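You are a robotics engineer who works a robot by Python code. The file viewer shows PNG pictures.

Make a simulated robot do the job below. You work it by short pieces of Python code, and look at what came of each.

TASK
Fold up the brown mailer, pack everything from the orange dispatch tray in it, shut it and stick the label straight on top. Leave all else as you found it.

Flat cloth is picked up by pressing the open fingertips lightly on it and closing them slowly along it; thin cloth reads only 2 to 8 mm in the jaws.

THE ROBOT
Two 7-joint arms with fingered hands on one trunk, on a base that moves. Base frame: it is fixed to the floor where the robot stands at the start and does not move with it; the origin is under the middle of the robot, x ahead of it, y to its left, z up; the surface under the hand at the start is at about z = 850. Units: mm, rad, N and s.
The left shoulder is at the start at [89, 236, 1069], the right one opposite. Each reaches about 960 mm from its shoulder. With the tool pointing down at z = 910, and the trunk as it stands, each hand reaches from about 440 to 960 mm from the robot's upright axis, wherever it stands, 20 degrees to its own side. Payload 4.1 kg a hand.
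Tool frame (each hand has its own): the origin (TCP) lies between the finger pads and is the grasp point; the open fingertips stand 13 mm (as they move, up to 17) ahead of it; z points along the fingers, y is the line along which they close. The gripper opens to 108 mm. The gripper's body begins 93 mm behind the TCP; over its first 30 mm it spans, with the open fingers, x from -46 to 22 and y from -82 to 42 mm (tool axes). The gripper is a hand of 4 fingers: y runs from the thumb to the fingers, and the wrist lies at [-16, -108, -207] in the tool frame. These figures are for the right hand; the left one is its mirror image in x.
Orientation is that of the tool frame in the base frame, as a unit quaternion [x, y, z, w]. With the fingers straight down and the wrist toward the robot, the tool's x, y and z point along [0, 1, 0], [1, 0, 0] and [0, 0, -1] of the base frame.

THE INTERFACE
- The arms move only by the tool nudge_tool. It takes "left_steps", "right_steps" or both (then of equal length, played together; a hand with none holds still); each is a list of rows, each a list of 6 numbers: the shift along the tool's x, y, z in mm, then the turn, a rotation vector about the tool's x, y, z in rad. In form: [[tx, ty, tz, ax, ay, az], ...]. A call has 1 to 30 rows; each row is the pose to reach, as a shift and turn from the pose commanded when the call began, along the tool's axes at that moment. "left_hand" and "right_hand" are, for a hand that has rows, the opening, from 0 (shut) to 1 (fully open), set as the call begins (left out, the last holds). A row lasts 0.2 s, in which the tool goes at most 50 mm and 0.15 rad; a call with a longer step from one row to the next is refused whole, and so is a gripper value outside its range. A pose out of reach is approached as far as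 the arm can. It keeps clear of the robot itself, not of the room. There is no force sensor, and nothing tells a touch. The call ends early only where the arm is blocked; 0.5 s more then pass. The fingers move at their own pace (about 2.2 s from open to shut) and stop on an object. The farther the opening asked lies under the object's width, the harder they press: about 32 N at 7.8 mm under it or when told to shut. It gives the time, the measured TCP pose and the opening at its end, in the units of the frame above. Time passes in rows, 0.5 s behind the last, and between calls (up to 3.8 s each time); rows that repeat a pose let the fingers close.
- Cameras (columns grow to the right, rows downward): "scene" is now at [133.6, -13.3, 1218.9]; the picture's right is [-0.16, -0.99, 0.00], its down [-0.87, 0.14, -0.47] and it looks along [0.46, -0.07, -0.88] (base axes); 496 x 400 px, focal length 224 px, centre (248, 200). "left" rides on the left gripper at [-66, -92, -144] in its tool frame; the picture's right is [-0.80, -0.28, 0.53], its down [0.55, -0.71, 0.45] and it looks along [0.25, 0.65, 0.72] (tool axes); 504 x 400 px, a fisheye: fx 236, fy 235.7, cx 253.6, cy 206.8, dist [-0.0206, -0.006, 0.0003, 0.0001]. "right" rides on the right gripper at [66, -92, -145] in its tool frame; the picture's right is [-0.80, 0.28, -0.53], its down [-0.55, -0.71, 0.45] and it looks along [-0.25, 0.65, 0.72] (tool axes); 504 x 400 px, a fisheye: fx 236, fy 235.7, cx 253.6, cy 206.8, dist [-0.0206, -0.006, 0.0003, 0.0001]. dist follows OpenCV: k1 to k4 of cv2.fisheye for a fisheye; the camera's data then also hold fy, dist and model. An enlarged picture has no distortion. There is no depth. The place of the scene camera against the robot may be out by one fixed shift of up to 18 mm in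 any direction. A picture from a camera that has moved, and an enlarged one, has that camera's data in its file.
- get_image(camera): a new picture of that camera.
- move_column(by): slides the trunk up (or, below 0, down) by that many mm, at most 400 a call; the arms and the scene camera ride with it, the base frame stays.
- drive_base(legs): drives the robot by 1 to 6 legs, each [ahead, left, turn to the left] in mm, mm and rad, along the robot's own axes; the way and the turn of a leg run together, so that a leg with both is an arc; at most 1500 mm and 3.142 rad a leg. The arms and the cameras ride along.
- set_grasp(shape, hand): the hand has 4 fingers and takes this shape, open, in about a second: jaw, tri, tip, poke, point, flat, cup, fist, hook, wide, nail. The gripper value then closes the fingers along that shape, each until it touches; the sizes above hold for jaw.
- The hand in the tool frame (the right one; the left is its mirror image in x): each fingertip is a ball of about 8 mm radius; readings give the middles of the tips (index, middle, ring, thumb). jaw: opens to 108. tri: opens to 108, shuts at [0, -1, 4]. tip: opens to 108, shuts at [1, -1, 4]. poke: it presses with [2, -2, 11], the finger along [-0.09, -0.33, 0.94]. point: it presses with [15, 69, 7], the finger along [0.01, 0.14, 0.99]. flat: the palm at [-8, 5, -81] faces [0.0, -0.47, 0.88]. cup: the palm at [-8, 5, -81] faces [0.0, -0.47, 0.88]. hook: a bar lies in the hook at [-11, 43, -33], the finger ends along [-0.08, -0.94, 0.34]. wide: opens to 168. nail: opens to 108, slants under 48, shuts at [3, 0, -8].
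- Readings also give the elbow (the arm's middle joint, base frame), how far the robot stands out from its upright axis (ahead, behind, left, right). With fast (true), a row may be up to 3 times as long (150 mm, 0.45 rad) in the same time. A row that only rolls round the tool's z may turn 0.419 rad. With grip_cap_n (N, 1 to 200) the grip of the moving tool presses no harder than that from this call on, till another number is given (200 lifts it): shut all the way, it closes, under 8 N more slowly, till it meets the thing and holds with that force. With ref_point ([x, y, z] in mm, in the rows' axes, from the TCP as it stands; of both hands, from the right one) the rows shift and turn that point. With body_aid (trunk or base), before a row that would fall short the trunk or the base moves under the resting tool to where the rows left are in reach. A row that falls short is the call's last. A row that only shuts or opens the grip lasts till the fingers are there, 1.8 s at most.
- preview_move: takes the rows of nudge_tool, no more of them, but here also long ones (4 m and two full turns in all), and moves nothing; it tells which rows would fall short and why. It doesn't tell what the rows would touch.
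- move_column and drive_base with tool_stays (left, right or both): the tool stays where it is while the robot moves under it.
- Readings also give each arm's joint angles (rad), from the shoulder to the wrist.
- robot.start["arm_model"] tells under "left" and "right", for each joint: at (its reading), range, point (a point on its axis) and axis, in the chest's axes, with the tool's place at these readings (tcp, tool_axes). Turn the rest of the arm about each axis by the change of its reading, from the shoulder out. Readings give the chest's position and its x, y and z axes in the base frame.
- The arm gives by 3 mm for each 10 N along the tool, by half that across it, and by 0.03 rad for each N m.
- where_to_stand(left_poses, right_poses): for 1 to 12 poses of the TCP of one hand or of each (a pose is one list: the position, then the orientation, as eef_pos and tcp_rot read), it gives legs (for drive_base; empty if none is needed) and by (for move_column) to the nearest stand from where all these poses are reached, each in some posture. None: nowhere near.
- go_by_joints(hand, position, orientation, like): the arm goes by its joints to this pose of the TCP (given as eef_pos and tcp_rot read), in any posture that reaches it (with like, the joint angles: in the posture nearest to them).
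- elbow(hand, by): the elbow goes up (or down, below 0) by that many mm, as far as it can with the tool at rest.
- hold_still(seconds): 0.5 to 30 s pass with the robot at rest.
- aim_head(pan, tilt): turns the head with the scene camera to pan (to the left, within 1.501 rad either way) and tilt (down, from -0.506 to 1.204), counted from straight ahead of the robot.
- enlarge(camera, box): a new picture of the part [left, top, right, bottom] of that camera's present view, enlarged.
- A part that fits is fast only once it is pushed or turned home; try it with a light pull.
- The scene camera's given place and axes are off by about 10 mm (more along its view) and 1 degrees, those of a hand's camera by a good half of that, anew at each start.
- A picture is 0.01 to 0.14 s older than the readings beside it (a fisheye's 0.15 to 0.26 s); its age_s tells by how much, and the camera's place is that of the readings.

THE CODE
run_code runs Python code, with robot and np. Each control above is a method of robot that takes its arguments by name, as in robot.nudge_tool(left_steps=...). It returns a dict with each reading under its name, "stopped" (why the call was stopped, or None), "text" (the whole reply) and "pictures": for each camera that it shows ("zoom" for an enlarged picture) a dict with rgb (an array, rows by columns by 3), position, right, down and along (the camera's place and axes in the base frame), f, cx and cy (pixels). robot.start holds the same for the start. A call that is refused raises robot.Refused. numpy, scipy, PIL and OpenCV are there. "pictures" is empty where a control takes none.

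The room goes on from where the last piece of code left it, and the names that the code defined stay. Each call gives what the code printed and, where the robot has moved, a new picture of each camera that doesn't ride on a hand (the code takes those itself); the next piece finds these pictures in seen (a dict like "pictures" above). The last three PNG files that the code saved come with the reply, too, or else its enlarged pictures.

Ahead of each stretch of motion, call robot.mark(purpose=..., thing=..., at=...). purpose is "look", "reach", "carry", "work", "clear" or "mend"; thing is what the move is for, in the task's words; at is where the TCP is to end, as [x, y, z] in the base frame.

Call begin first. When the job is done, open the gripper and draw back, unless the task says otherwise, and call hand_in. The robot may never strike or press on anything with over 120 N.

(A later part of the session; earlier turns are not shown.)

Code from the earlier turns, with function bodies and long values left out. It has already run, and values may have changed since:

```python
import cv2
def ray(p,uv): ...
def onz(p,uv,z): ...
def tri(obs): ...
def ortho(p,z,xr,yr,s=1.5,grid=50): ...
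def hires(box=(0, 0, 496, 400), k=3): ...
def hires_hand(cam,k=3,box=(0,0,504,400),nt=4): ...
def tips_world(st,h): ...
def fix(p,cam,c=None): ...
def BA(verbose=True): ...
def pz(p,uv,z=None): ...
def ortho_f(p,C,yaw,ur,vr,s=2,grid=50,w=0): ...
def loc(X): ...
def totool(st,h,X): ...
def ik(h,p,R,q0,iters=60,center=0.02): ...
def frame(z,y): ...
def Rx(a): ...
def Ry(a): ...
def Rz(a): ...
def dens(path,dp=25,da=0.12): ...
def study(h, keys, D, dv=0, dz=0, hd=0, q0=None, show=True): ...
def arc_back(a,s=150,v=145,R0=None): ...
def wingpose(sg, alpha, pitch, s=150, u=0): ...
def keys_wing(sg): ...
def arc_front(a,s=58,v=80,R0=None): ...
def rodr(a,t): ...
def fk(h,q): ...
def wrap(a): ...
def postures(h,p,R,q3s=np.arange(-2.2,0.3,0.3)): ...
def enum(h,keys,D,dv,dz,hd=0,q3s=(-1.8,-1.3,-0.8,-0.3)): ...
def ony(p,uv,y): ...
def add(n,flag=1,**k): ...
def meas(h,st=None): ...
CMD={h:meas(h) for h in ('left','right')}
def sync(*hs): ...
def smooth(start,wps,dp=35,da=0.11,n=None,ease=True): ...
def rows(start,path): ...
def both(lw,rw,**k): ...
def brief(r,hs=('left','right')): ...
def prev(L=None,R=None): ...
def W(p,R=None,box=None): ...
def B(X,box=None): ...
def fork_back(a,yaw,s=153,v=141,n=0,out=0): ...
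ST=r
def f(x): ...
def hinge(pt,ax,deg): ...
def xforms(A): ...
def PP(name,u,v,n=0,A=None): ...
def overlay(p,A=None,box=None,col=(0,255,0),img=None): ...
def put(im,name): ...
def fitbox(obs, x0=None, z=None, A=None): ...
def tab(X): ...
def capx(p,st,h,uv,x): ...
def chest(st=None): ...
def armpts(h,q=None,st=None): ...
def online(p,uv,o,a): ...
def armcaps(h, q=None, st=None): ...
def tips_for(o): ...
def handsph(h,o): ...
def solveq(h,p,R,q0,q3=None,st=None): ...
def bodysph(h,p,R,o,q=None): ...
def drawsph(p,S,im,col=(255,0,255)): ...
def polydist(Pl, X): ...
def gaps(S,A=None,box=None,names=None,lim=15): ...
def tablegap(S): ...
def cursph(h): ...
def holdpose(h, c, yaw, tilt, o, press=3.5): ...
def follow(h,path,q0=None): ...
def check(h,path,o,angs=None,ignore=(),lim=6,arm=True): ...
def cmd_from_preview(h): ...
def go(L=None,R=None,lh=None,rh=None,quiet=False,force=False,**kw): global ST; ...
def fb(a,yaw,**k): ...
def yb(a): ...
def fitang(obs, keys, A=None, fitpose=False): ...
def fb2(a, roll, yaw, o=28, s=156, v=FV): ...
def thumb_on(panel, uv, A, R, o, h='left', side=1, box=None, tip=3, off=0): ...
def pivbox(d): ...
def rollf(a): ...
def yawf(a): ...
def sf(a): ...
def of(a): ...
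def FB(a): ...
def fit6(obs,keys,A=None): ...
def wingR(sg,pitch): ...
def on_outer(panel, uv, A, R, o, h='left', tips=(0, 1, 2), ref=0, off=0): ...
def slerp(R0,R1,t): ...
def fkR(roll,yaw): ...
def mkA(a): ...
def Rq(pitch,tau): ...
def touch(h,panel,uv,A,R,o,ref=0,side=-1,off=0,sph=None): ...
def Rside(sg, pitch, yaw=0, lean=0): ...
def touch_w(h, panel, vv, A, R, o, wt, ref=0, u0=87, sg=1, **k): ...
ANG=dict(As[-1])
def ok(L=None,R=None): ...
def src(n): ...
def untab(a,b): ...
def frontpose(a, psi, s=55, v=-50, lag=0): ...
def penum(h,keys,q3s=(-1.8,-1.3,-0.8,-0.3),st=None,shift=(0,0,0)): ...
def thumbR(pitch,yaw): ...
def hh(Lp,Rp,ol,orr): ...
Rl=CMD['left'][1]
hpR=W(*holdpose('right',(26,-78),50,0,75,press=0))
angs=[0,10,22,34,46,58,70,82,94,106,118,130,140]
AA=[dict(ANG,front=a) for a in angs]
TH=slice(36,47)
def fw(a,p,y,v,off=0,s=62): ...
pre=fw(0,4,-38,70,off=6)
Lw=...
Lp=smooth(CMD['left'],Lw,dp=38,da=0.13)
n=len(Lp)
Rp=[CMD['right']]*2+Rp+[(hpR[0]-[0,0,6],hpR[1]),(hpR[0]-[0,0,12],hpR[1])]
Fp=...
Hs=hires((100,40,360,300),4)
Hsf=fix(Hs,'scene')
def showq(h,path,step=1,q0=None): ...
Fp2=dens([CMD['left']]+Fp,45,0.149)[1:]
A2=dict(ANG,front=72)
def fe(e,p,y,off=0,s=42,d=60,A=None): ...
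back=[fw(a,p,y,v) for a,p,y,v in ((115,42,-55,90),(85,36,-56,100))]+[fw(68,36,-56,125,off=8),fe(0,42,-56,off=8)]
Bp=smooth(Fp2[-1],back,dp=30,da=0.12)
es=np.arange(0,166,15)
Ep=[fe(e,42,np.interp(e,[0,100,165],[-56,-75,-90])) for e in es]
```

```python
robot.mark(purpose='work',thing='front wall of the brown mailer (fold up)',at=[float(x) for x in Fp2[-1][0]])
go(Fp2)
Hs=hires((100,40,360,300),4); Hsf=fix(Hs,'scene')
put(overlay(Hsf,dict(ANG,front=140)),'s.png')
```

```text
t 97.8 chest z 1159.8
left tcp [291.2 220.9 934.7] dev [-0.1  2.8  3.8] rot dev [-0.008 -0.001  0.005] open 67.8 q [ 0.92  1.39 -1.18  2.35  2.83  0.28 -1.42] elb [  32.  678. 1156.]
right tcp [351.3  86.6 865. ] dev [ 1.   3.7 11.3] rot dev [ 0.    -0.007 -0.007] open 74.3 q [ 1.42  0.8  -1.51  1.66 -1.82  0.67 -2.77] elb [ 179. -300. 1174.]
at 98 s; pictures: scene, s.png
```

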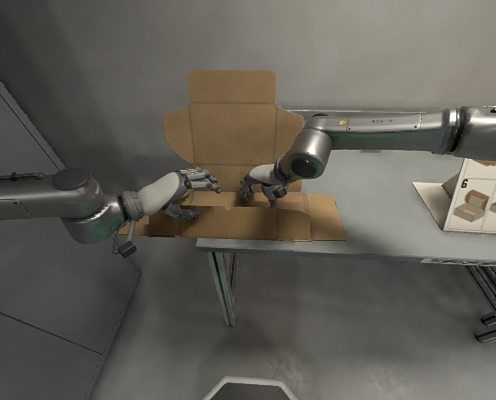

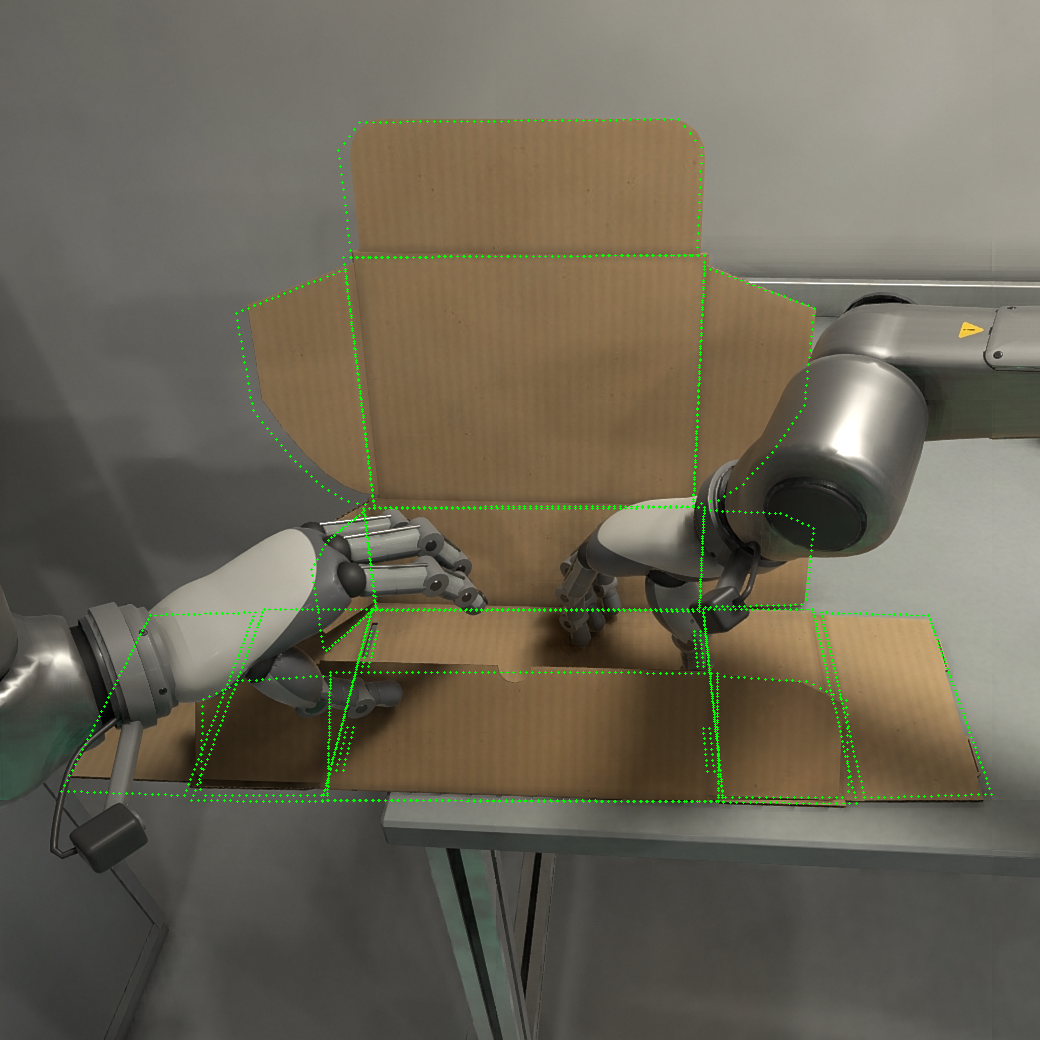

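```python
obs=[(Hsf,'tR',(-81,-299),(984,799)),(Hsf,'tL',(-81,299),(80,777)),(Hsf,'tR',(81,-299),(931,618)),(Hsf,'front',(-169,125),(322,661)),(Hsf,'front',(-169,15),(498,666)),
(Hsf,'lid',(339,-117),(706,254)),(Hsf,'lid',(339,117),(352,251)),(Hsf,'fR',(306.5,-190.5),(815,309)),(Hsf,'fL',(306.5,190.5),(248,307)),(Hsf,'base',(-87,-125),(720,801))]
A,b=fitang(obs,['back','front','fL'],dict(ANG,front=140),fitpose=True); BOX=b; ANG['back']=float(A['back'])
A2=dict(ANG,front=70)
back=[fw(a,p,y,v) for a,p,y,v in ((115,42,-60,92),(85,36,-62,102))]+[fw(66,36,-62,125,off=8),fe(0,40,-60,off=9)]
Bp=smooth(CMD['left'],back,dp=30,da=0.12)
print(len(Bp),ok(Bp)); qs=showq('left',Bp)
```

```text
{'back': np.float64(68.1), 'front': np.float64(128.8), 'fL': np.float64(10.0)} [329.7 160.5 853. ] -0.87 res [  5.  -3. -12.  -1.   0.  -1.   2.   3.  -1.   1.   4.  -1.   3.   1.   3.  -3.  -1.  -2.  -5.  -3.]
7 OK
0 [ 0.94  1.4  -1.24  2.36  2.56  0.26 -1.19] 0.0 [  29.  683. 1161.]
1 [ 0.54  1.37 -0.8   2.36  2.41  0.05 -1.13] 0.0 [ -21.  700. 1102.]
2 [ 0.18  1.25 -0.43  2.39  2.34 -0.12 -1.15] 0.0 [ -82.  701. 1036.]
3 [ 0.01  1.22 -0.28  2.42  2.31 -0.19 -1.16] 0.0 [-123.  702. 1020.]
4 [-0.12  1.15 -0.13  2.38  2.28 -0.33 -1.16] 0.0 [-158.  695.  997.]
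5 [-0.17  1.13 -0.05  2.35  2.25 -0.41 -1.12] 0.0 [-173.  694.  994.]
6 [-0.18  1.12 -0.02  2.32  2.22 -0.45 -1.09] 0.0 [-176.  693.  992.]
at 98 s; pictures: scene
```

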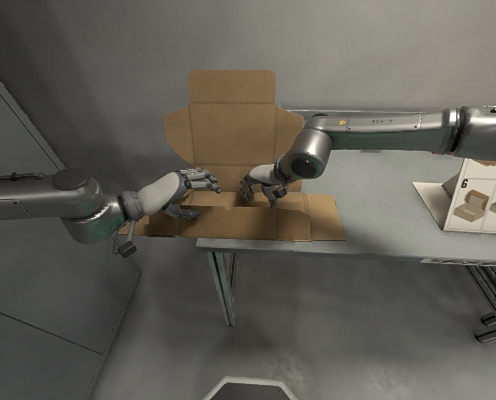

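```python
PL=fix(hires_hand('left',2),'left'); PR=fix(hires_hand('right',2),'right')
Ax=dict(ANG,front=129)
put(overlay(PL,Ax),'l.png'); put(overlay(PR,Ax),'r.png')
Z=fix(hires((105,185,225,265),8),'scene'); put(overlay(Z,Ax),'s.png')
print([B(t).round(1) for t in tips_world(ST,'left')])
```

```text
[array([-25.5,  27.7, 107.2]), array([-10.6,  38.9, 107.7]), array([  2. ,  50.5, 109.3]), array([-53.1,  84.2,  51.9])]
at 98 s; pictures: l.png, r.png, s.png
```

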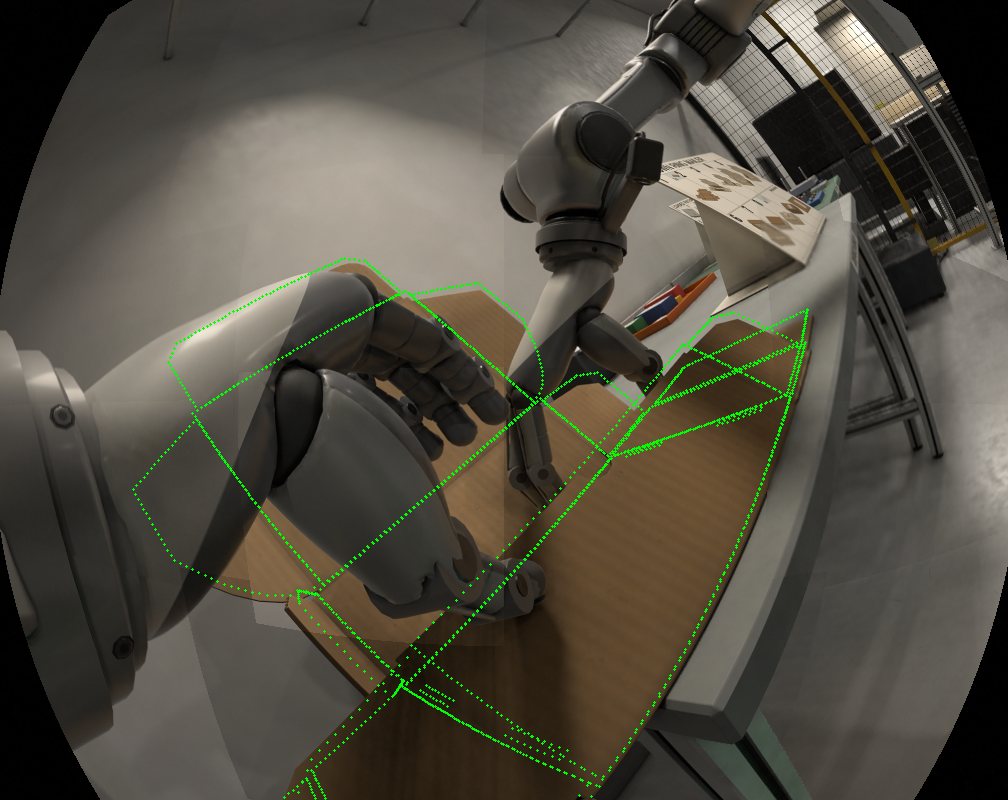

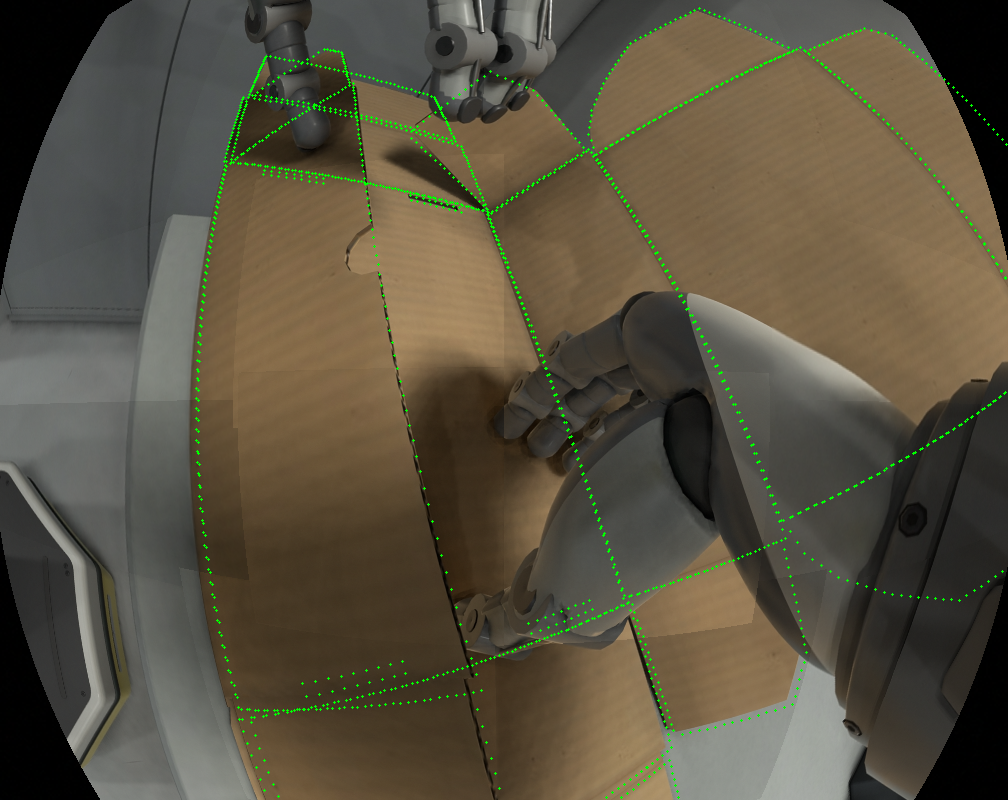

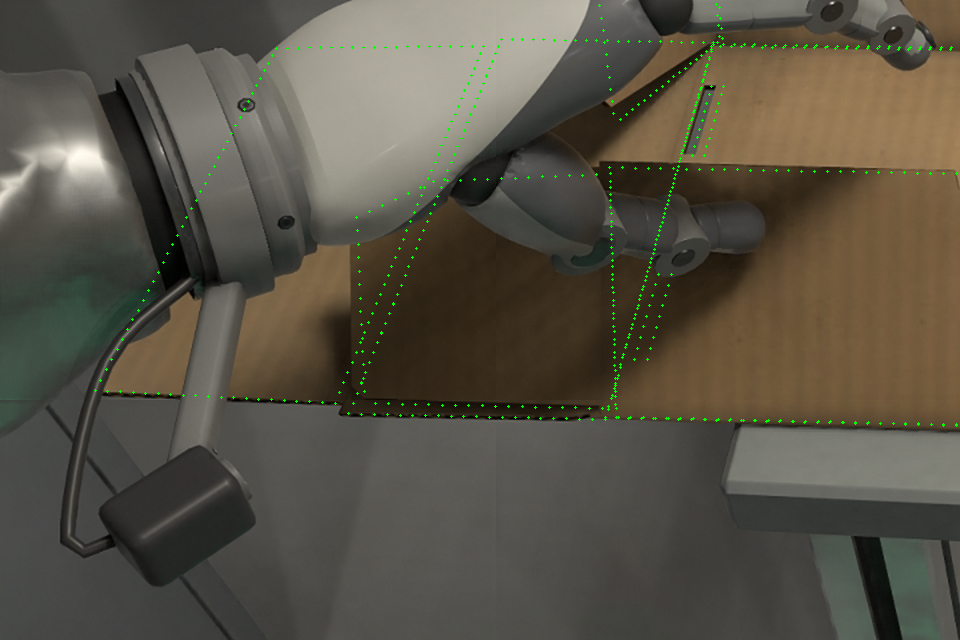

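```python
A2=dict(ANG,front=63)
back=[fw(a,p,y,v) for a,p,y,v in ((110,42,-60,92),(82,36,-62,102))]+[fw(60,32,-62,125,off=8),fe(0,32,-60,off=10,s=48)]
Bp=smooth(CMD['left'],back,dp=30,da=0.12)
print([gaps(bodysph('left',*k,70),A2,lim=12) for k in Bp[-3:]])
robot.mark(purpose='reach',thing='left front ear of the brown mailer',at=[float(x) for x in Bp[-1][0]])
go(Bp)
Hs=hires((100,40,360,300),4); Hsf=fix(Hs,'scene')
put(overlay(Hsf,A2),'s.png')
PR=fix(hires_hand('right',2),'right'); put(overlay(PR,A2),'r.png')
```

```text
[{}, {}, {'eFL': (10.0, 36)}]
t 99.9 chest z 1156.2
left tcp [211.6 328.  926.8] dev [-0.1  0.9  2.3] rot dev [-0.006  0.006  0.001] open 71.6 q [-0.26  0.94  0.13  2.28  2.35 -0.6  -1.24] elb [-211.  663.  936.]
right tcp [350.8  86.3 864.8] dev [ 0.5  3.4 11.1] rot dev [-0.002 -0.002  0.006] open 70.9 q [ 1.42  0.8  -1.51  1.66 -1.78  0.67 -2.81] elb [ 180. -301. 1175.]
at 100 s; pictures: scene, s.png, r.png
```

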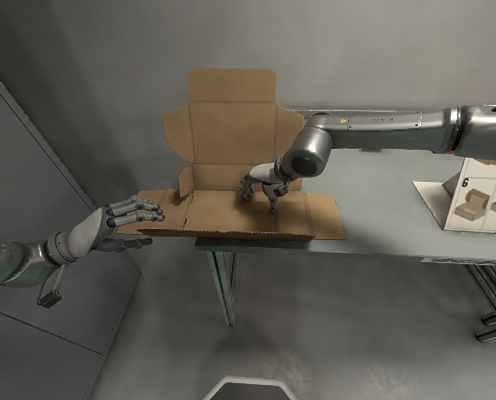

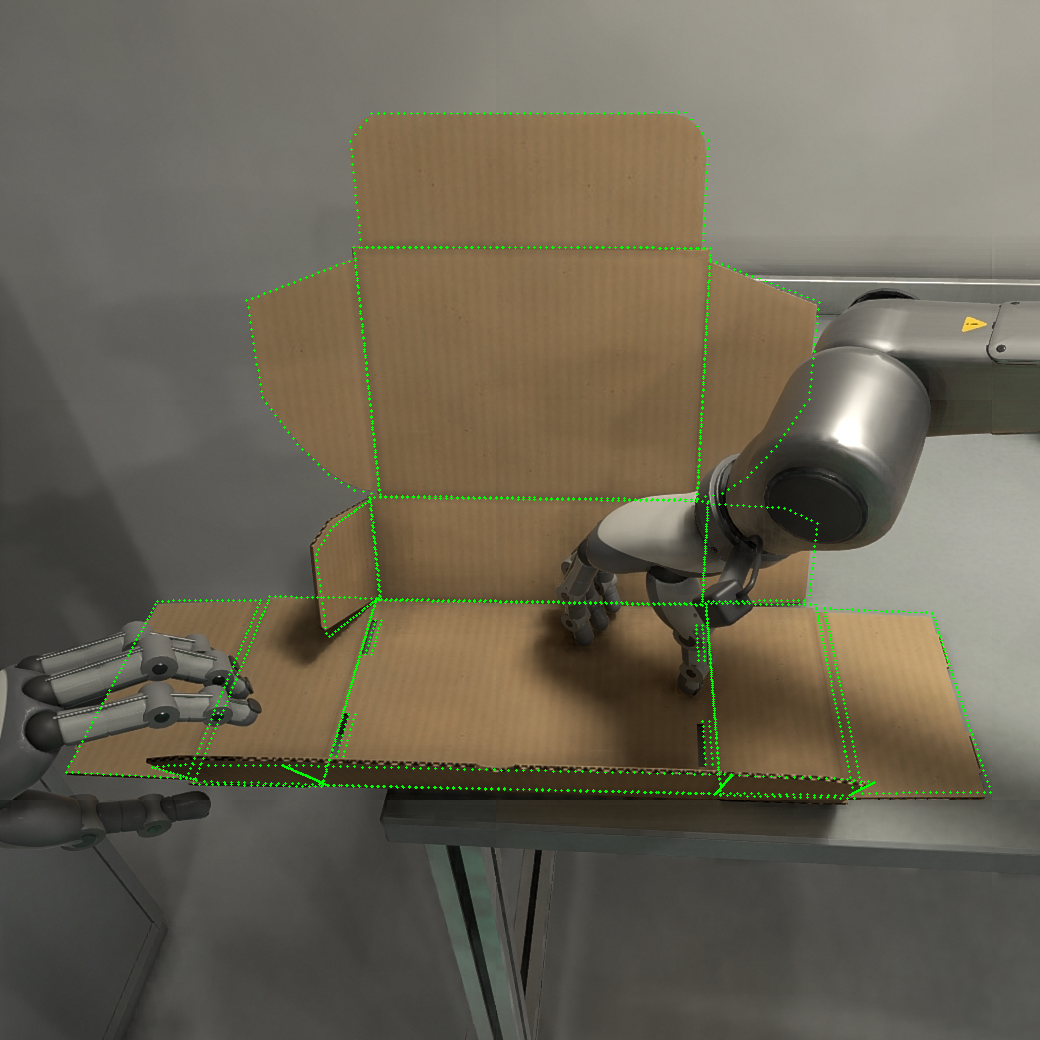

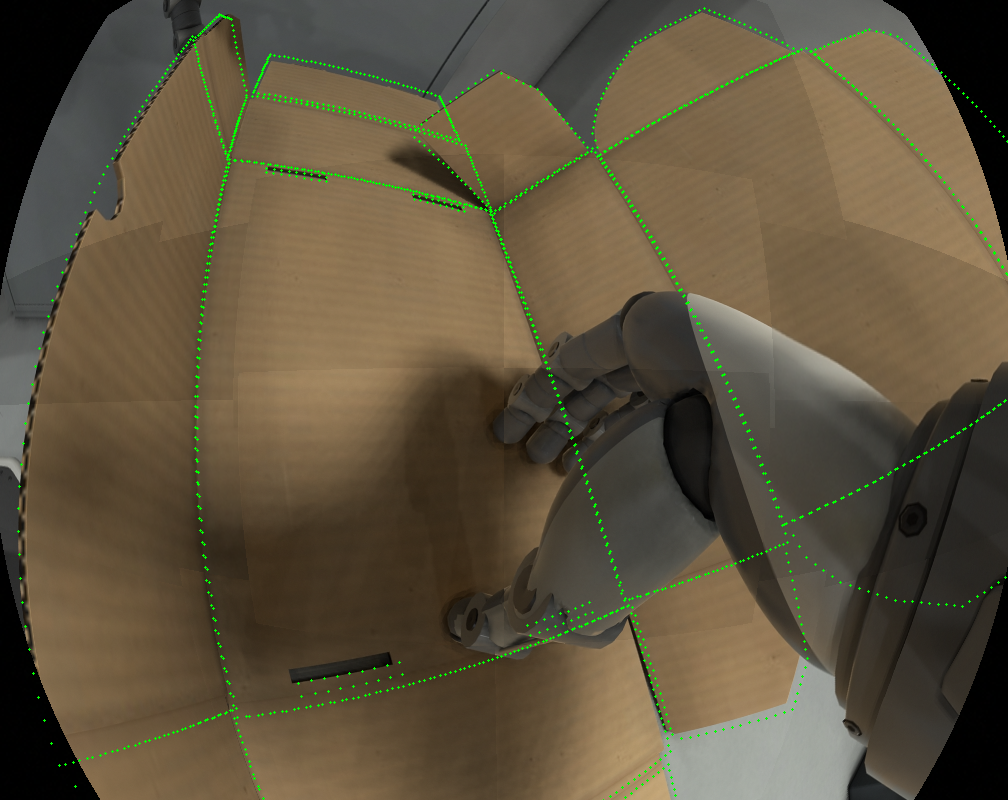

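```python
obs=[(Hsf,'tR',(-81,-299),(986,797)),(Hsf,'tL',(-81,299),(67,772)),(Hsf,'tR',(81,-299),(932,614)),(Hsf,'tL',(81,299),(158,602)),
(Hsf,'front',(-169,125),(281,757)),(Hsf,'front',(-169,-125),(733,772)),(Hsf,'eFL',(-151.5,207.5),(148,760)),
(Hsf,'lid',(339,-117),(708,248)),(Hsf,'lid',(339,117),(353,247)),(Hsf,'fR',(306.5,-190.5),(817,304)),(Hsf,'fL',(306.5,190.5),(247,301)),(Hsf,'eBL',(94,207.5),(324,635)),(Hsf,'eBL',(151.5,207.5),(311,546)),
(PR,'base',(-64,-121.7),(291,676)),(PR,'base',(-28,-121.7),(391,658)),(PR,'base',(-64,121.7),(266,169)),(PR,'base',(64,121.7),(463,207)),(PR,'front',(-169,15),(116,163)),(PR,'front',(-169,-15),(96,210)),(PR,'eFL',(-151.5,207.5),(238,18)),(PR,'eBR',(90,-204),(667,735))]
A,b=fitang(obs,['back','front','fL','eFL','eBL','eFR','eBR'],A2,fitpose=True); BOX=b; ANG.update({k:float(A[k]) for k in A})
print(ANG)
A2=dict(ANG)
es=np.arange(0,161,16)
Ep=[fe(e,np.interp(e,[0,80,160],[32,36,44]),np.interp(e,[0,100,160],[-60,-75,-90]),s=np.interp(e,[0,90,160],[45,32,40])) for e in es]
Ep=dens([CMD['left']]+Ep,45,0.149)[1:]
print(len(Ep),ok(Ep))
for e,k in zip(es,Ep): print(e,B(k[0]).round(),gaps(bodysph('left',*k,70),dict(A2,eFL=e),lim=15),gaps(bodysph('left',*k,70),dict(A2,eFL=e,front=85),lim=5))
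qs=showq('left',Ep,2); hh(Ep,[CMD['right']],70,72)
```

```text
{'back': np.float64(66.8), 'front': np.float64(66.6), 'fL': np.float64(11.0), 'eFL': np.float64(-0.2), 'eBL': np.float64(78.3), 'eFR': np.float64(0.0), 'eBR': np.float64(-1.9)} [328.8 163.3 853. ] -1.32 res [  0.  -0.  -5.  -1.  -2.   3.  -2.  -2.  -4.   0.  -8.  -3.  -1.   0.  -0.   1.   1.  -0.  -1.  -1.  -0.  -1.  -2.  -4.   2.   5.   1.   5.   2.   4.   1.
  -1.  -0.   1.   6. -11.  -7.  11.   0.  -1.   1.   1.]
{'front': 66.62212887112979, 'back': 66.843220269481, 'lid': 1.6941829051945811, 'tuck': 0.0, 'eFL': -0.15387884378724928, 'eFR': 6.811279288579561e-17, 'eBL': 78.32298549682955, 'eBR': -1.8644358993349615, 'sL': 0.0, 'sR': 0.0, 'tL': 0.0, 'tR': 0.0, 'fL': 10.98829342999157, 'fR': 0.481699767715412}
11 OK
0 [-108.  165.   75.] {'eFL': (0.0, 36)} {}
16 [-92. 164.  79.] {'eFL': (0.0, 36)} {}
32 [-77. 159.  83.] {'eFL': (0.0, 36)} {}
48 [-63. 150.  87.] {'eFL': (0.0, 36)} {}
64 [-52. 137.  89.] {'eFL': (-0.0, 36)} {}
80 [-45. 122.  90.] {'eFL': (0.0, 36)} {'eFL': (2.3, 36)}
96 [-43. 104.  90.] {'eFL': (0.0, 36)} {'eFL': (-1.4, 36)}
112 [-46.  86.  90.] {'eFL': (0.0, 36)} {'eFL': (-5.2, 36)}
128 [-54.  69.  89.] {'eFL': (0.0, 36)} {'eFL': (-8.7, 36)}
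144 [-66.  55.  86.] {'eFL': (-0.0, 36)} {'eFL': (-9.1, 37)}
160 [-81.  44.  81.] {'eFL': (-0.0, 36)} {'front': (-2.9, 43), 'eFL': (-10.9, 38)}
0 [-0.21  0.89  0.13  2.26  2.26 -0.65 -1.16] 0.0 [-198.  649.  919.]
2 [-0.07  0.85  0.11  2.17  2.19 -0.78 -1.05] 0.0 [-148.  638.  905.]
4 [ 0.07  0.82  0.05  2.11  2.13 -0.86 -0.99] 0.0 [-101.  627.  900.]
6 [ 0.18  0.81 -0.04  2.08  2.08 -0.9  -0.94] 0.0 [-63. 616. 901.]
8 [ 0.27  0.79 -0.12  2.08  2.06 -0.98 -0.9 ] 0.0 [-32. 606. 904.]
10 [ 0.32  0.77 -0.18  2.1   2.06 -1.07 -0.89] 0.0 [-15. 598. 905.]
hand-hand [211. 203. 191. 177. 161. 143. 125. 110.  96.  89.  90.]
at 100 s; pictures: scene
```

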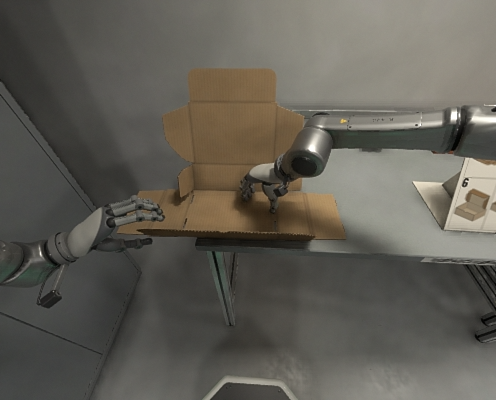

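```python
es=np.array([0,15,32,50,68,86,104,122,138,152])
Ep=[fe(e,np.interp(e,[0,80,160],[32,36,44]),np.interp(e,[0,100,160],[-60,-75,-90]),s=np.interp(e,[0,90,160],[45,32,40])) for e in es]
Ep=dens([CMD['left']]+Ep,45,0.149)[1:]
A3=dict(ANG,eFL=73)
FI=slice(0,36)
def wing(al,pit,yaw,s=150,u=-10,off=0,t=0): return W(*touch('left','tL',(u,128+s),dict(A3,sL=al,tL=t),thumbR(pit,yaw),70,ref=1,off=off,sph=FI))
under=wing(0,18,-62,u=-30,off=7); print(B(under[0]))
Rw=[fe(105,38,-78,s=33),fe(66,34,-70,s=35,off=6),W((-110,225,66),thumbR(28,-64)),W((-142,275,-5),thumbR(21,-62)),W((-120,292,-66),thumbR(18,-62)),under]
Tp=smooth(Ep[-1],Rw,dp=38,da=0.13)
print(len(Ep),len(Tp),ok(Ep+Tp))
check('left',Tp[4:],70,angs=[A3]*30,lim=12)
als=[0,8,18,30,42,54,66,78,90]
Wp=[wing(a,np.interp(a,[0,90],[18,42]),np.interp(a,[0,90],[-62,-84]),u=np.interp(a,[0,90],[-30,-5]),s=np.interp(a,[0,40,90],[150,152,154])) for a in als]
def byball(v,w,pit,o,yaw=-90,u=-2):
    R=thumbR(pit,yaw); return W(np.array([u,v,w])-R@(tips_for(o)[1]*[-1,1,1]),R)
Cp=[byball(107,153,48,70,-88),byball(72,129,54,70),byball(70,97,60,70),byball(80,44,81,42),byball(113,36,90,8)]
allp=Ep+Tp+dens(Wp+Cp,40,0.14)
qs=showq('left',allp,3)
```

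```text
[-46.956 288.59  -78.116]
10 13 OK
left 9 rows; tight: {'tL': (6.8, 6, 7)} | q end [ 0.09  0.43  0.5   1.3   2.23 -1.59 -1.53] elbow y 498.0 616.0
0 [-0.21  0.89  0.13  2.26  2.26 -0.65 -1.16] 0.0 [-198.  649.  919.]
3 [ 0.01  0.84  0.08  2.13  2.16 -0.83 -1.02] 0.0 [-121.  632.  902.]
6 [ 0.2   0.81 -0.07  2.08  2.07 -0.91 -0.93] 0.0 [-54. 616. 904.]
9 [ 0.31  0.78 -0.17  2.09  2.06 -1.04 -0.9 ] 0.0 [-18. 601. 907.]
12 [ 0.1   0.76  0.06  2.09  2.09 -0.94 -0.96] 0.0 [-89. 608. 884.]
15 [-0.15  0.59  0.41  2.07  2.21 -1.15 -1.09] 0.0 [-187.  573.  846.]
18 [-0.15  0.35  0.63  1.78  2.25 -1.53 -1.29] 0.0 [-198.  498.  804.]
21 [ 0.04  0.42  0.52  1.36  2.24 -1.6  -1.52] 0.0 [-116.  515.  814.]
24 [ 0.09  0.46  0.51  1.4   2.22 -1.57 -1.43] 0.0 [-98. 527. 824.]
27 [ 0.15  0.58  0.46  1.64  2.18 -1.52 -1.12] 0.0 [-72. 562. 852.]
30 [ 0.29  0.65  0.3   1.82  2.1  -1.46 -0.9 ] 0.0 [-20. 575. 882.]
33 [ 0.48  0.68  0.01  1.89  1.93 -1.45 -0.78] 0.0 [ 43. 564. 913.]
36 [ 0.55  0.77 -0.22  1.96  1.7  -1.47 -0.69] 0.0 [ 59. 579. 942.]
39 [ 0.66  0.86 -0.43  2.    1.58 -1.5  -0.58] 0.0 [ 82. 593. 985.]
at 100 s; pictures: scene
```

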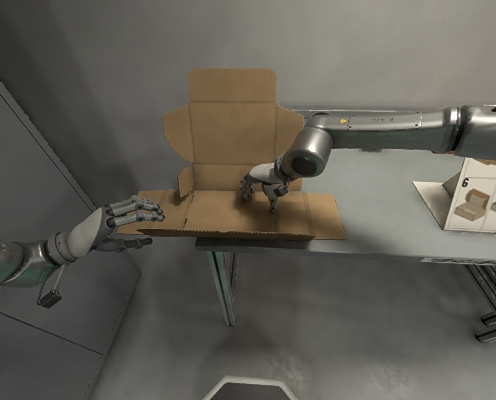

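```python
robot.mark(purpose='work',thing='left front ear of the brown mailer (fold in)',at=[float(x) for x in Ep[-1][0]])
go(Ep)
Pe=fix(robot.get_image(camera='right')['pictures']['right'],'right')
put(cv2.resize(overlay(Pe,dict(ANG,eFL=150,front=58)),None,fx=2,fy=2),'r.png')
robot.mark(purpose='reach',thing='left side wall of the brown mailer',at=[float(x) for x in Tp[-1][0]])
go(Tp)
Hs=hires((100,40,360,300),4); Hsf=fix(Hs,'scene')
put(drawsph(Hsf,cursph('left')[:47],overlay(Hsf,A3)),'s.png')
```

```text
t 103.1 chest z 1157.4
left tcp [256.8 216.4 938.4] dev [-0.4  2.5  1.9] rot dev [-0.007 -0.001 -0.003] open 68.7 q [ 0.37  0.97 -0.33  2.09  2.25 -0.87 -1.03] elb [ -8. 638. 966.]
right tcp [351.   86.8 865. ] dev [ 0.7  3.9 11.3] rot dev [-0.003  0.002  0.004] open 74.5 q [ 1.43  0.8  -1.51  1.66 -1.78  0.68 -2.81] elb [ 181. -304. 1176.]
t 106.3 chest z 1156.9
left tcp [286.9 452.  776.9] dev [-1.6 -0.9  2. ] rot dev [-0.003  0.004 -0.003] open 70.7 q [ 0.04  0.57  0.3   1.29  2.44 -1.48 -1.64] elb [-112.  560.  842.]
right tcp [351.3  86.7 864.8] dev [ 1.   3.8 11.1] rot dev [-0.003  0.     0.004] open 74.0 q [ 1.43  0.8  -1.51  1.66 -1.79  0.68 -2.8 ] elb [ 180. -304. 1175.]
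at 106 s; pictures: scene, r.png, s.png
```

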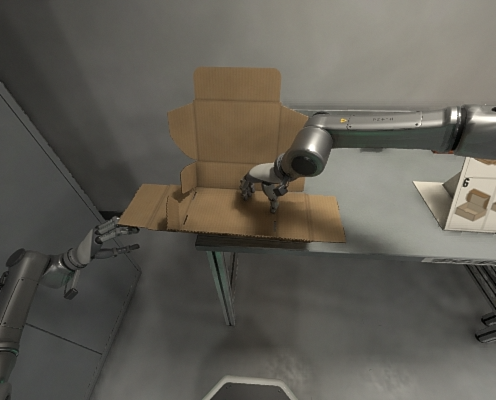

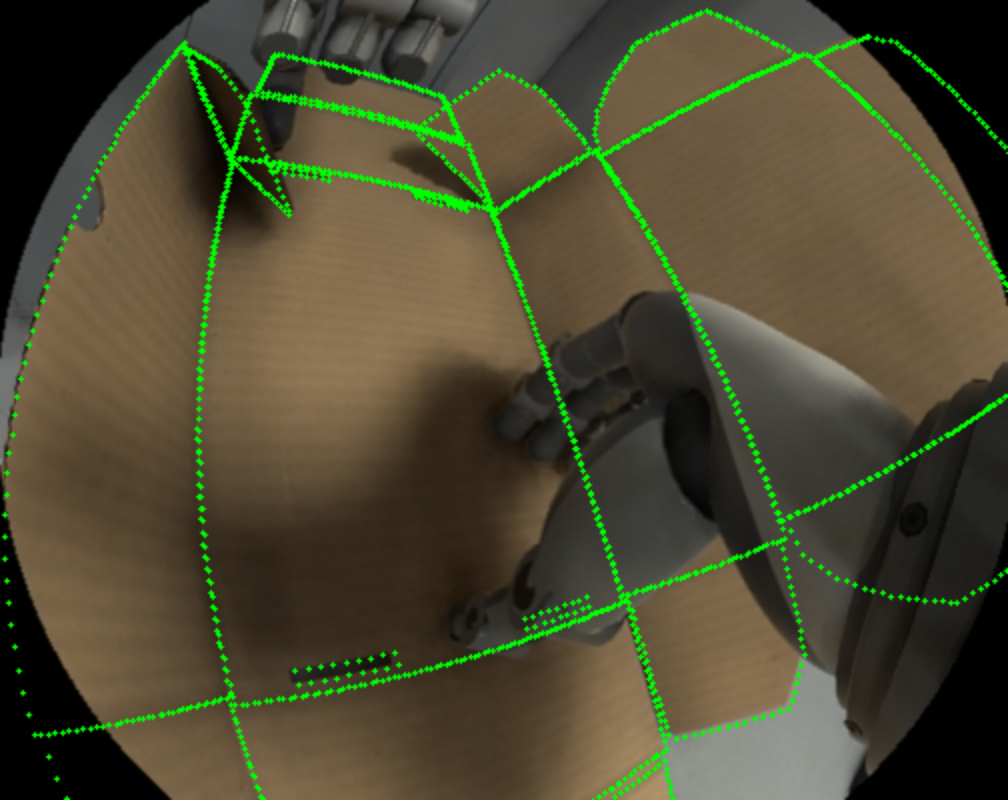

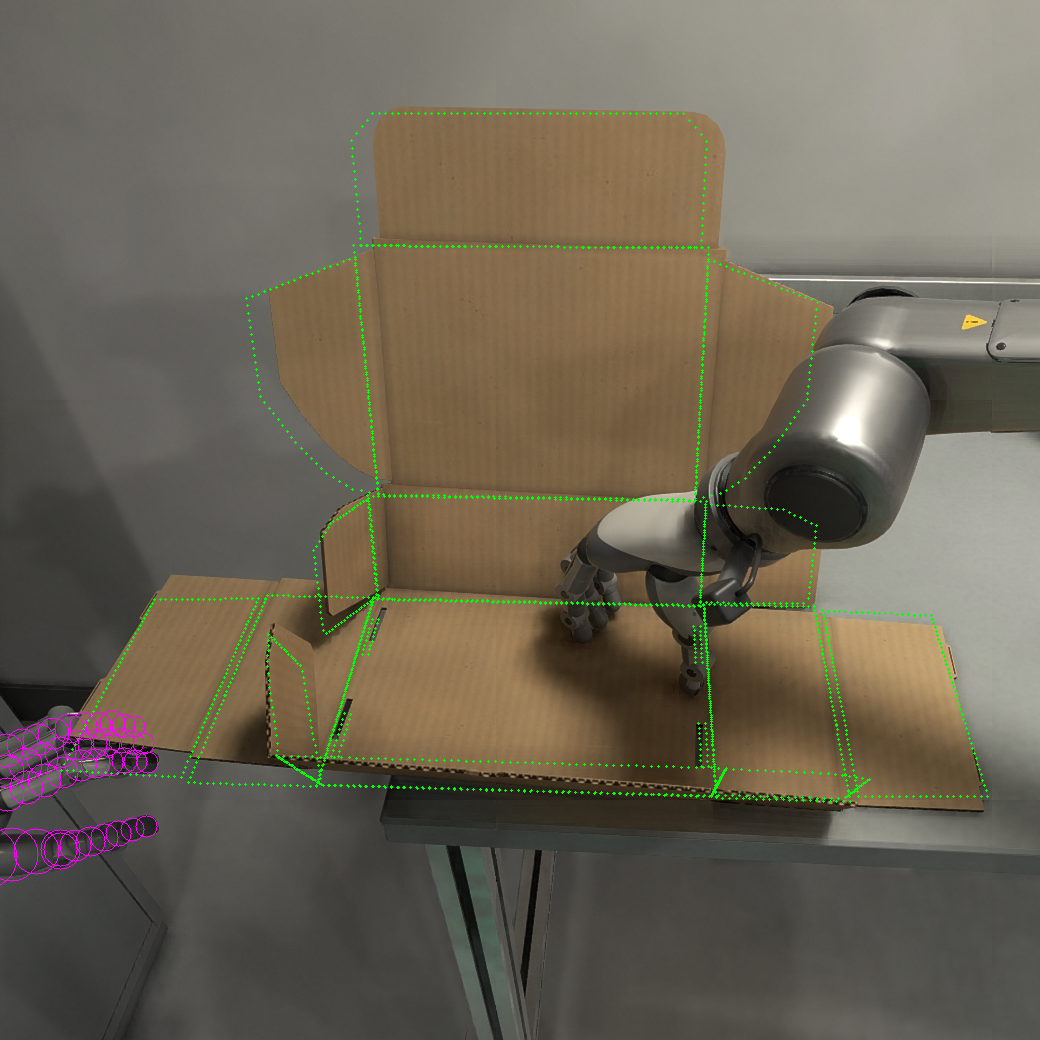

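```python
obs=[(Hsf,'tR',(-81,-299),(983,810)),(Hsf,'tL',(-81,299),(77,735)),(Hsf,'tR',(81,-299),(941,626)),(Hsf,'tL',(81,299),(170,576)),
(Hsf,'front',(-169,125),(275,759)),(Hsf,'eFL',(-151.5,207.5),(272,625)),(Hsf,'eFL',(-94,207.5),(312,645)),(Hsf,'eFR',(-151.5,-207.5),(858,803)),
(Hsf,'lid',(339,-117),(726,249)),(Hsf,'lid',(339,117),(373,238)),(Hsf,'fR',(306.5,-190.5),(833,307)),(Hsf,'fL',(306.5,190.5),(269,291)),(Hsf,'eBL',(94,207.5),(329,614)),(Hsf,'eBL',(151.5,207.5),(320,533)),
(Hsf,'base',(87,125),(383,588)),(Hsf,'base',(64,121.7),(384,608)),(Hsf,'base',(-28,121.7),(349,699)),(Hsf,'base',(-28,-121.7),(700,724))]
A,b=fit6(obs,['back','front','fL','eFL','eBL','sL'],A3)
A,b=fitang(obs,['back','front','fL','eFL','eBL','sL'],A3,fitpose=True); BOX=b; ANG.update({k:float(A[k]) for k in A})
PL=fix(hires_hand('left',2),'left'); put(overlay(PL),'l.png')
PR=fix(hires_hand('right',2),'right'); put(overlay(PR),'r.png')
print(gaps(cursph('left')))
```

```text
{'back': 66.3, 'front': 58.7, 'fL': 15.8, 'eFL': 77.3, 'eBL': 76.7, 'sL': 1.7} xy [337.6 162.5] yaw -4.5 dz,pitch,roll [-2.2 -0.5  0.1] res [-1. -0. -5.  2. -2. -0.  2. -1. -3. -1.  3.  1. -3. -0.  1.  1. -1.  0.  3.  0. -1. -1. -1. -3. -1.  0.  1.  3.  6. -1.  2. -0.  4.  0.  0. -0.]
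{'back': np.float64(66.6), 'front': np.float64(58.0), 'fL': np.float64(14.7), 'eFL': np.float64(78.1), 'eBL': np.float64(77.2), 'sL': np.float64(1.2)} [336.  162.5 853. ] -4.53 res [ 1. -0. -6.  3. -0. -0.  2.  0. -5. -1.  2. -1. -3. -2.  2.  1. -1. -1.  2. -1. -0. -2. -1. -4. -1.  0.  1.  2.  5. -1.  1. -0.  2. -0.  0. -1.]
{'tL': (9.8, 18)}
at 106 s; pictures: l.png, r.png
```

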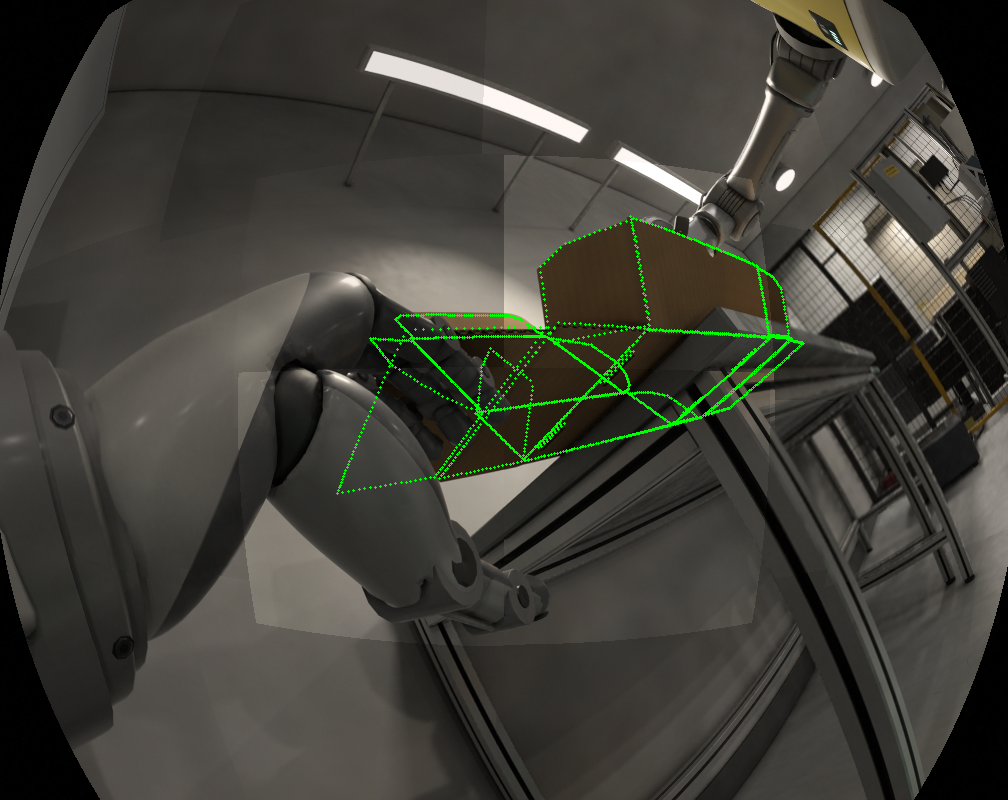

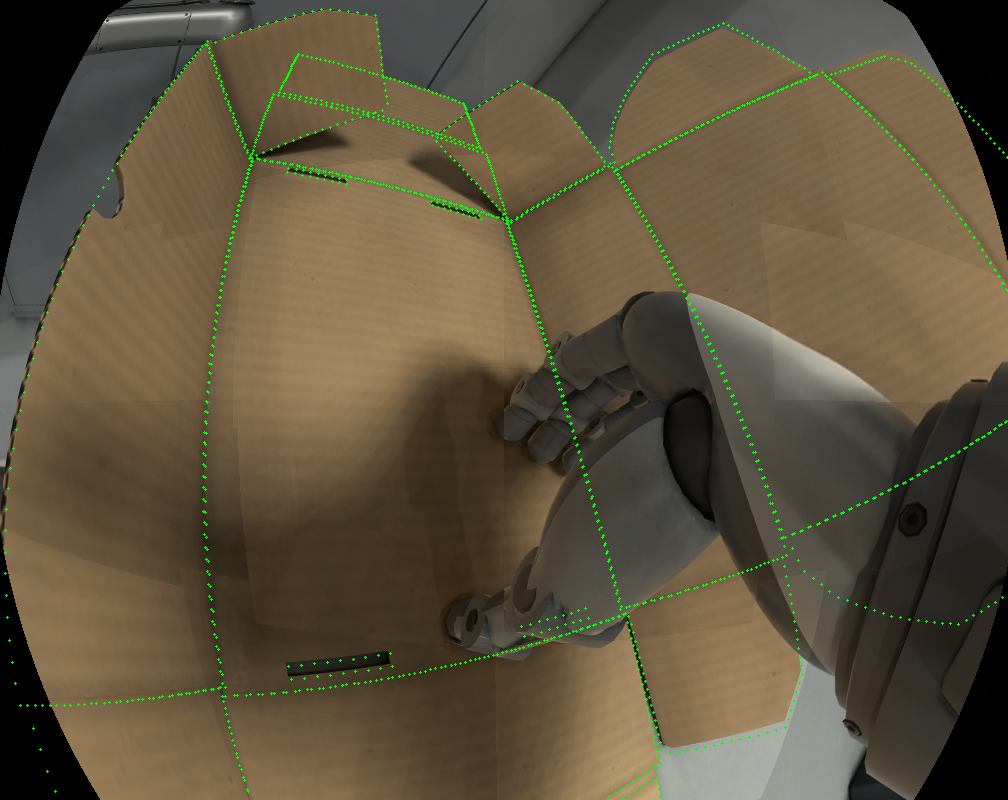

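```python
A3=dict(ANG,sL=0)
print(B(CMD['left'][0]))
als=[4,12,22,33,44,56,68,80,90]
Wp=[wing(a,np.interp(a,[0,90],[18,42]),np.interp(a,[0,90],[-62,-84]),u=np.interp(a,[0,45,90],[-42,-15,-3]),s=np.interp(a,[0,40,90],[150,150,154])) for a in als]
Cp=[byball(120,154,45,70,-87),byball(104,151,48,70,-89),byball(86,142,51,70),byball(73,129,54,70)]
Wp2=dens([CMD['left']]+Wp+Cp,40,0.14)[1:]
for a,k in zip(als,Wp): print(a,B(k[0]).round(),gaps(bodysph('left',*k,70),dict(A3,sL=a),lim=12))
for (a,t),k in zip(((98,4),(101,8),(101,28),(99,46)),Cp): print(a,t,B(k[0]).round(),gaps(bodysph('left',*k,70),dict(A3,sL=a,tL=t),lim=12))
print(len(Wp2),ok(Wp2)); hh(Wp2,[CMD['right']],70,74)
```

```text
[-70.253 285.764 -78.116]
4 [-57. 291. -59.] {'tL': (-0.0, 6)}
12 [-52. 293. -33.] {'tL': (0.0, 5)}
22 [-46. 291.  -3.] {'tL': (0.0, 5)}
33 [-40. 283.  28.] {'tL': (0.0, 2)}
44 [-33. 269.  56.] {'tL': (0.0, 2)}
56 [-28. 248.  82.] {'tL': (0.0, 2)}
68 [-24. 223. 103.] {'tL': (0.0, 0)}
80 [-20. 195. 117.] {'tL': (0.0, 0)}
90 [-16. 170. 124.] {'tL': (0.0, 0)}
98 4 [-14. 153. 126.] {'tL': (8.0, 0)}
101 8 [-13. 139. 125.] {'tL': (5.0, 0)}
101 28 [-12. 122. 118.] {'tL': (7.0, 0)}
99 46 [-12. 111. 107.] {'tL': (2.6, 0)}
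13 OK
hand-hand [302. 300. 294. 283. 271. 254. 231. 205. 181. 164. 148. 129. 112.]
at 106 s; pictures: scene
```

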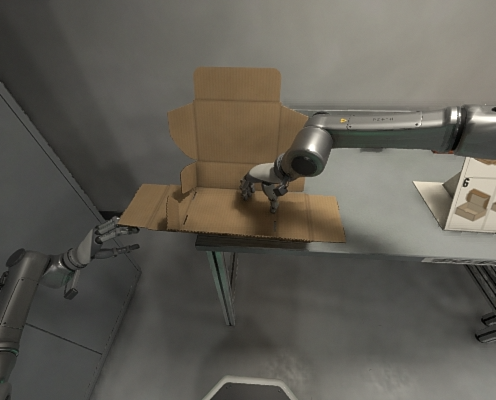

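```python
robot.mark(purpose='work',thing='left side wall of the brown mailer (fold up, roll the inner wall over)',at=[float(x) for x in Wp2[-1][0]])
go(Wp2)
Ax=dict(ANG,sL=99,tL=44,eFL=105,eBL=105)
Hs=hires((100,40,360,300),4); Hsf=fix(Hs,'scene'); put(overlay(Hsf,Ax),'s.png')
PL=fix(hires_hand('left',2),'left'); put(overlay(PL,Ax),'l.png')
PR=fix(hires_hand('right',2),'right'); put(overlay(PR,Ax),'r.png')
```

```text
t 109.4 chest z 1157.9
left tcp [332.5 275.6 962.7] dev [-0.3  2.   2.9] rot dev [-0.007  0.001  0.003] open 70.7 q [ 0.56  0.86 -0.18  1.8   2.12 -1.32 -0.93] elb [ 57. 602. 968.]
right tcp [351.2  86.6 864.7] dev [ 0.9  3.7 11. ] rot dev [-0.002 -0.002  0.004] open 72.6 q [ 1.43  0.8  -1.51  1.66 -1.79  0.67 -2.8 ] elb [ 179. -301. 1177.]
at 109 s; pictures: scene, s.png, l.png, r.png
```

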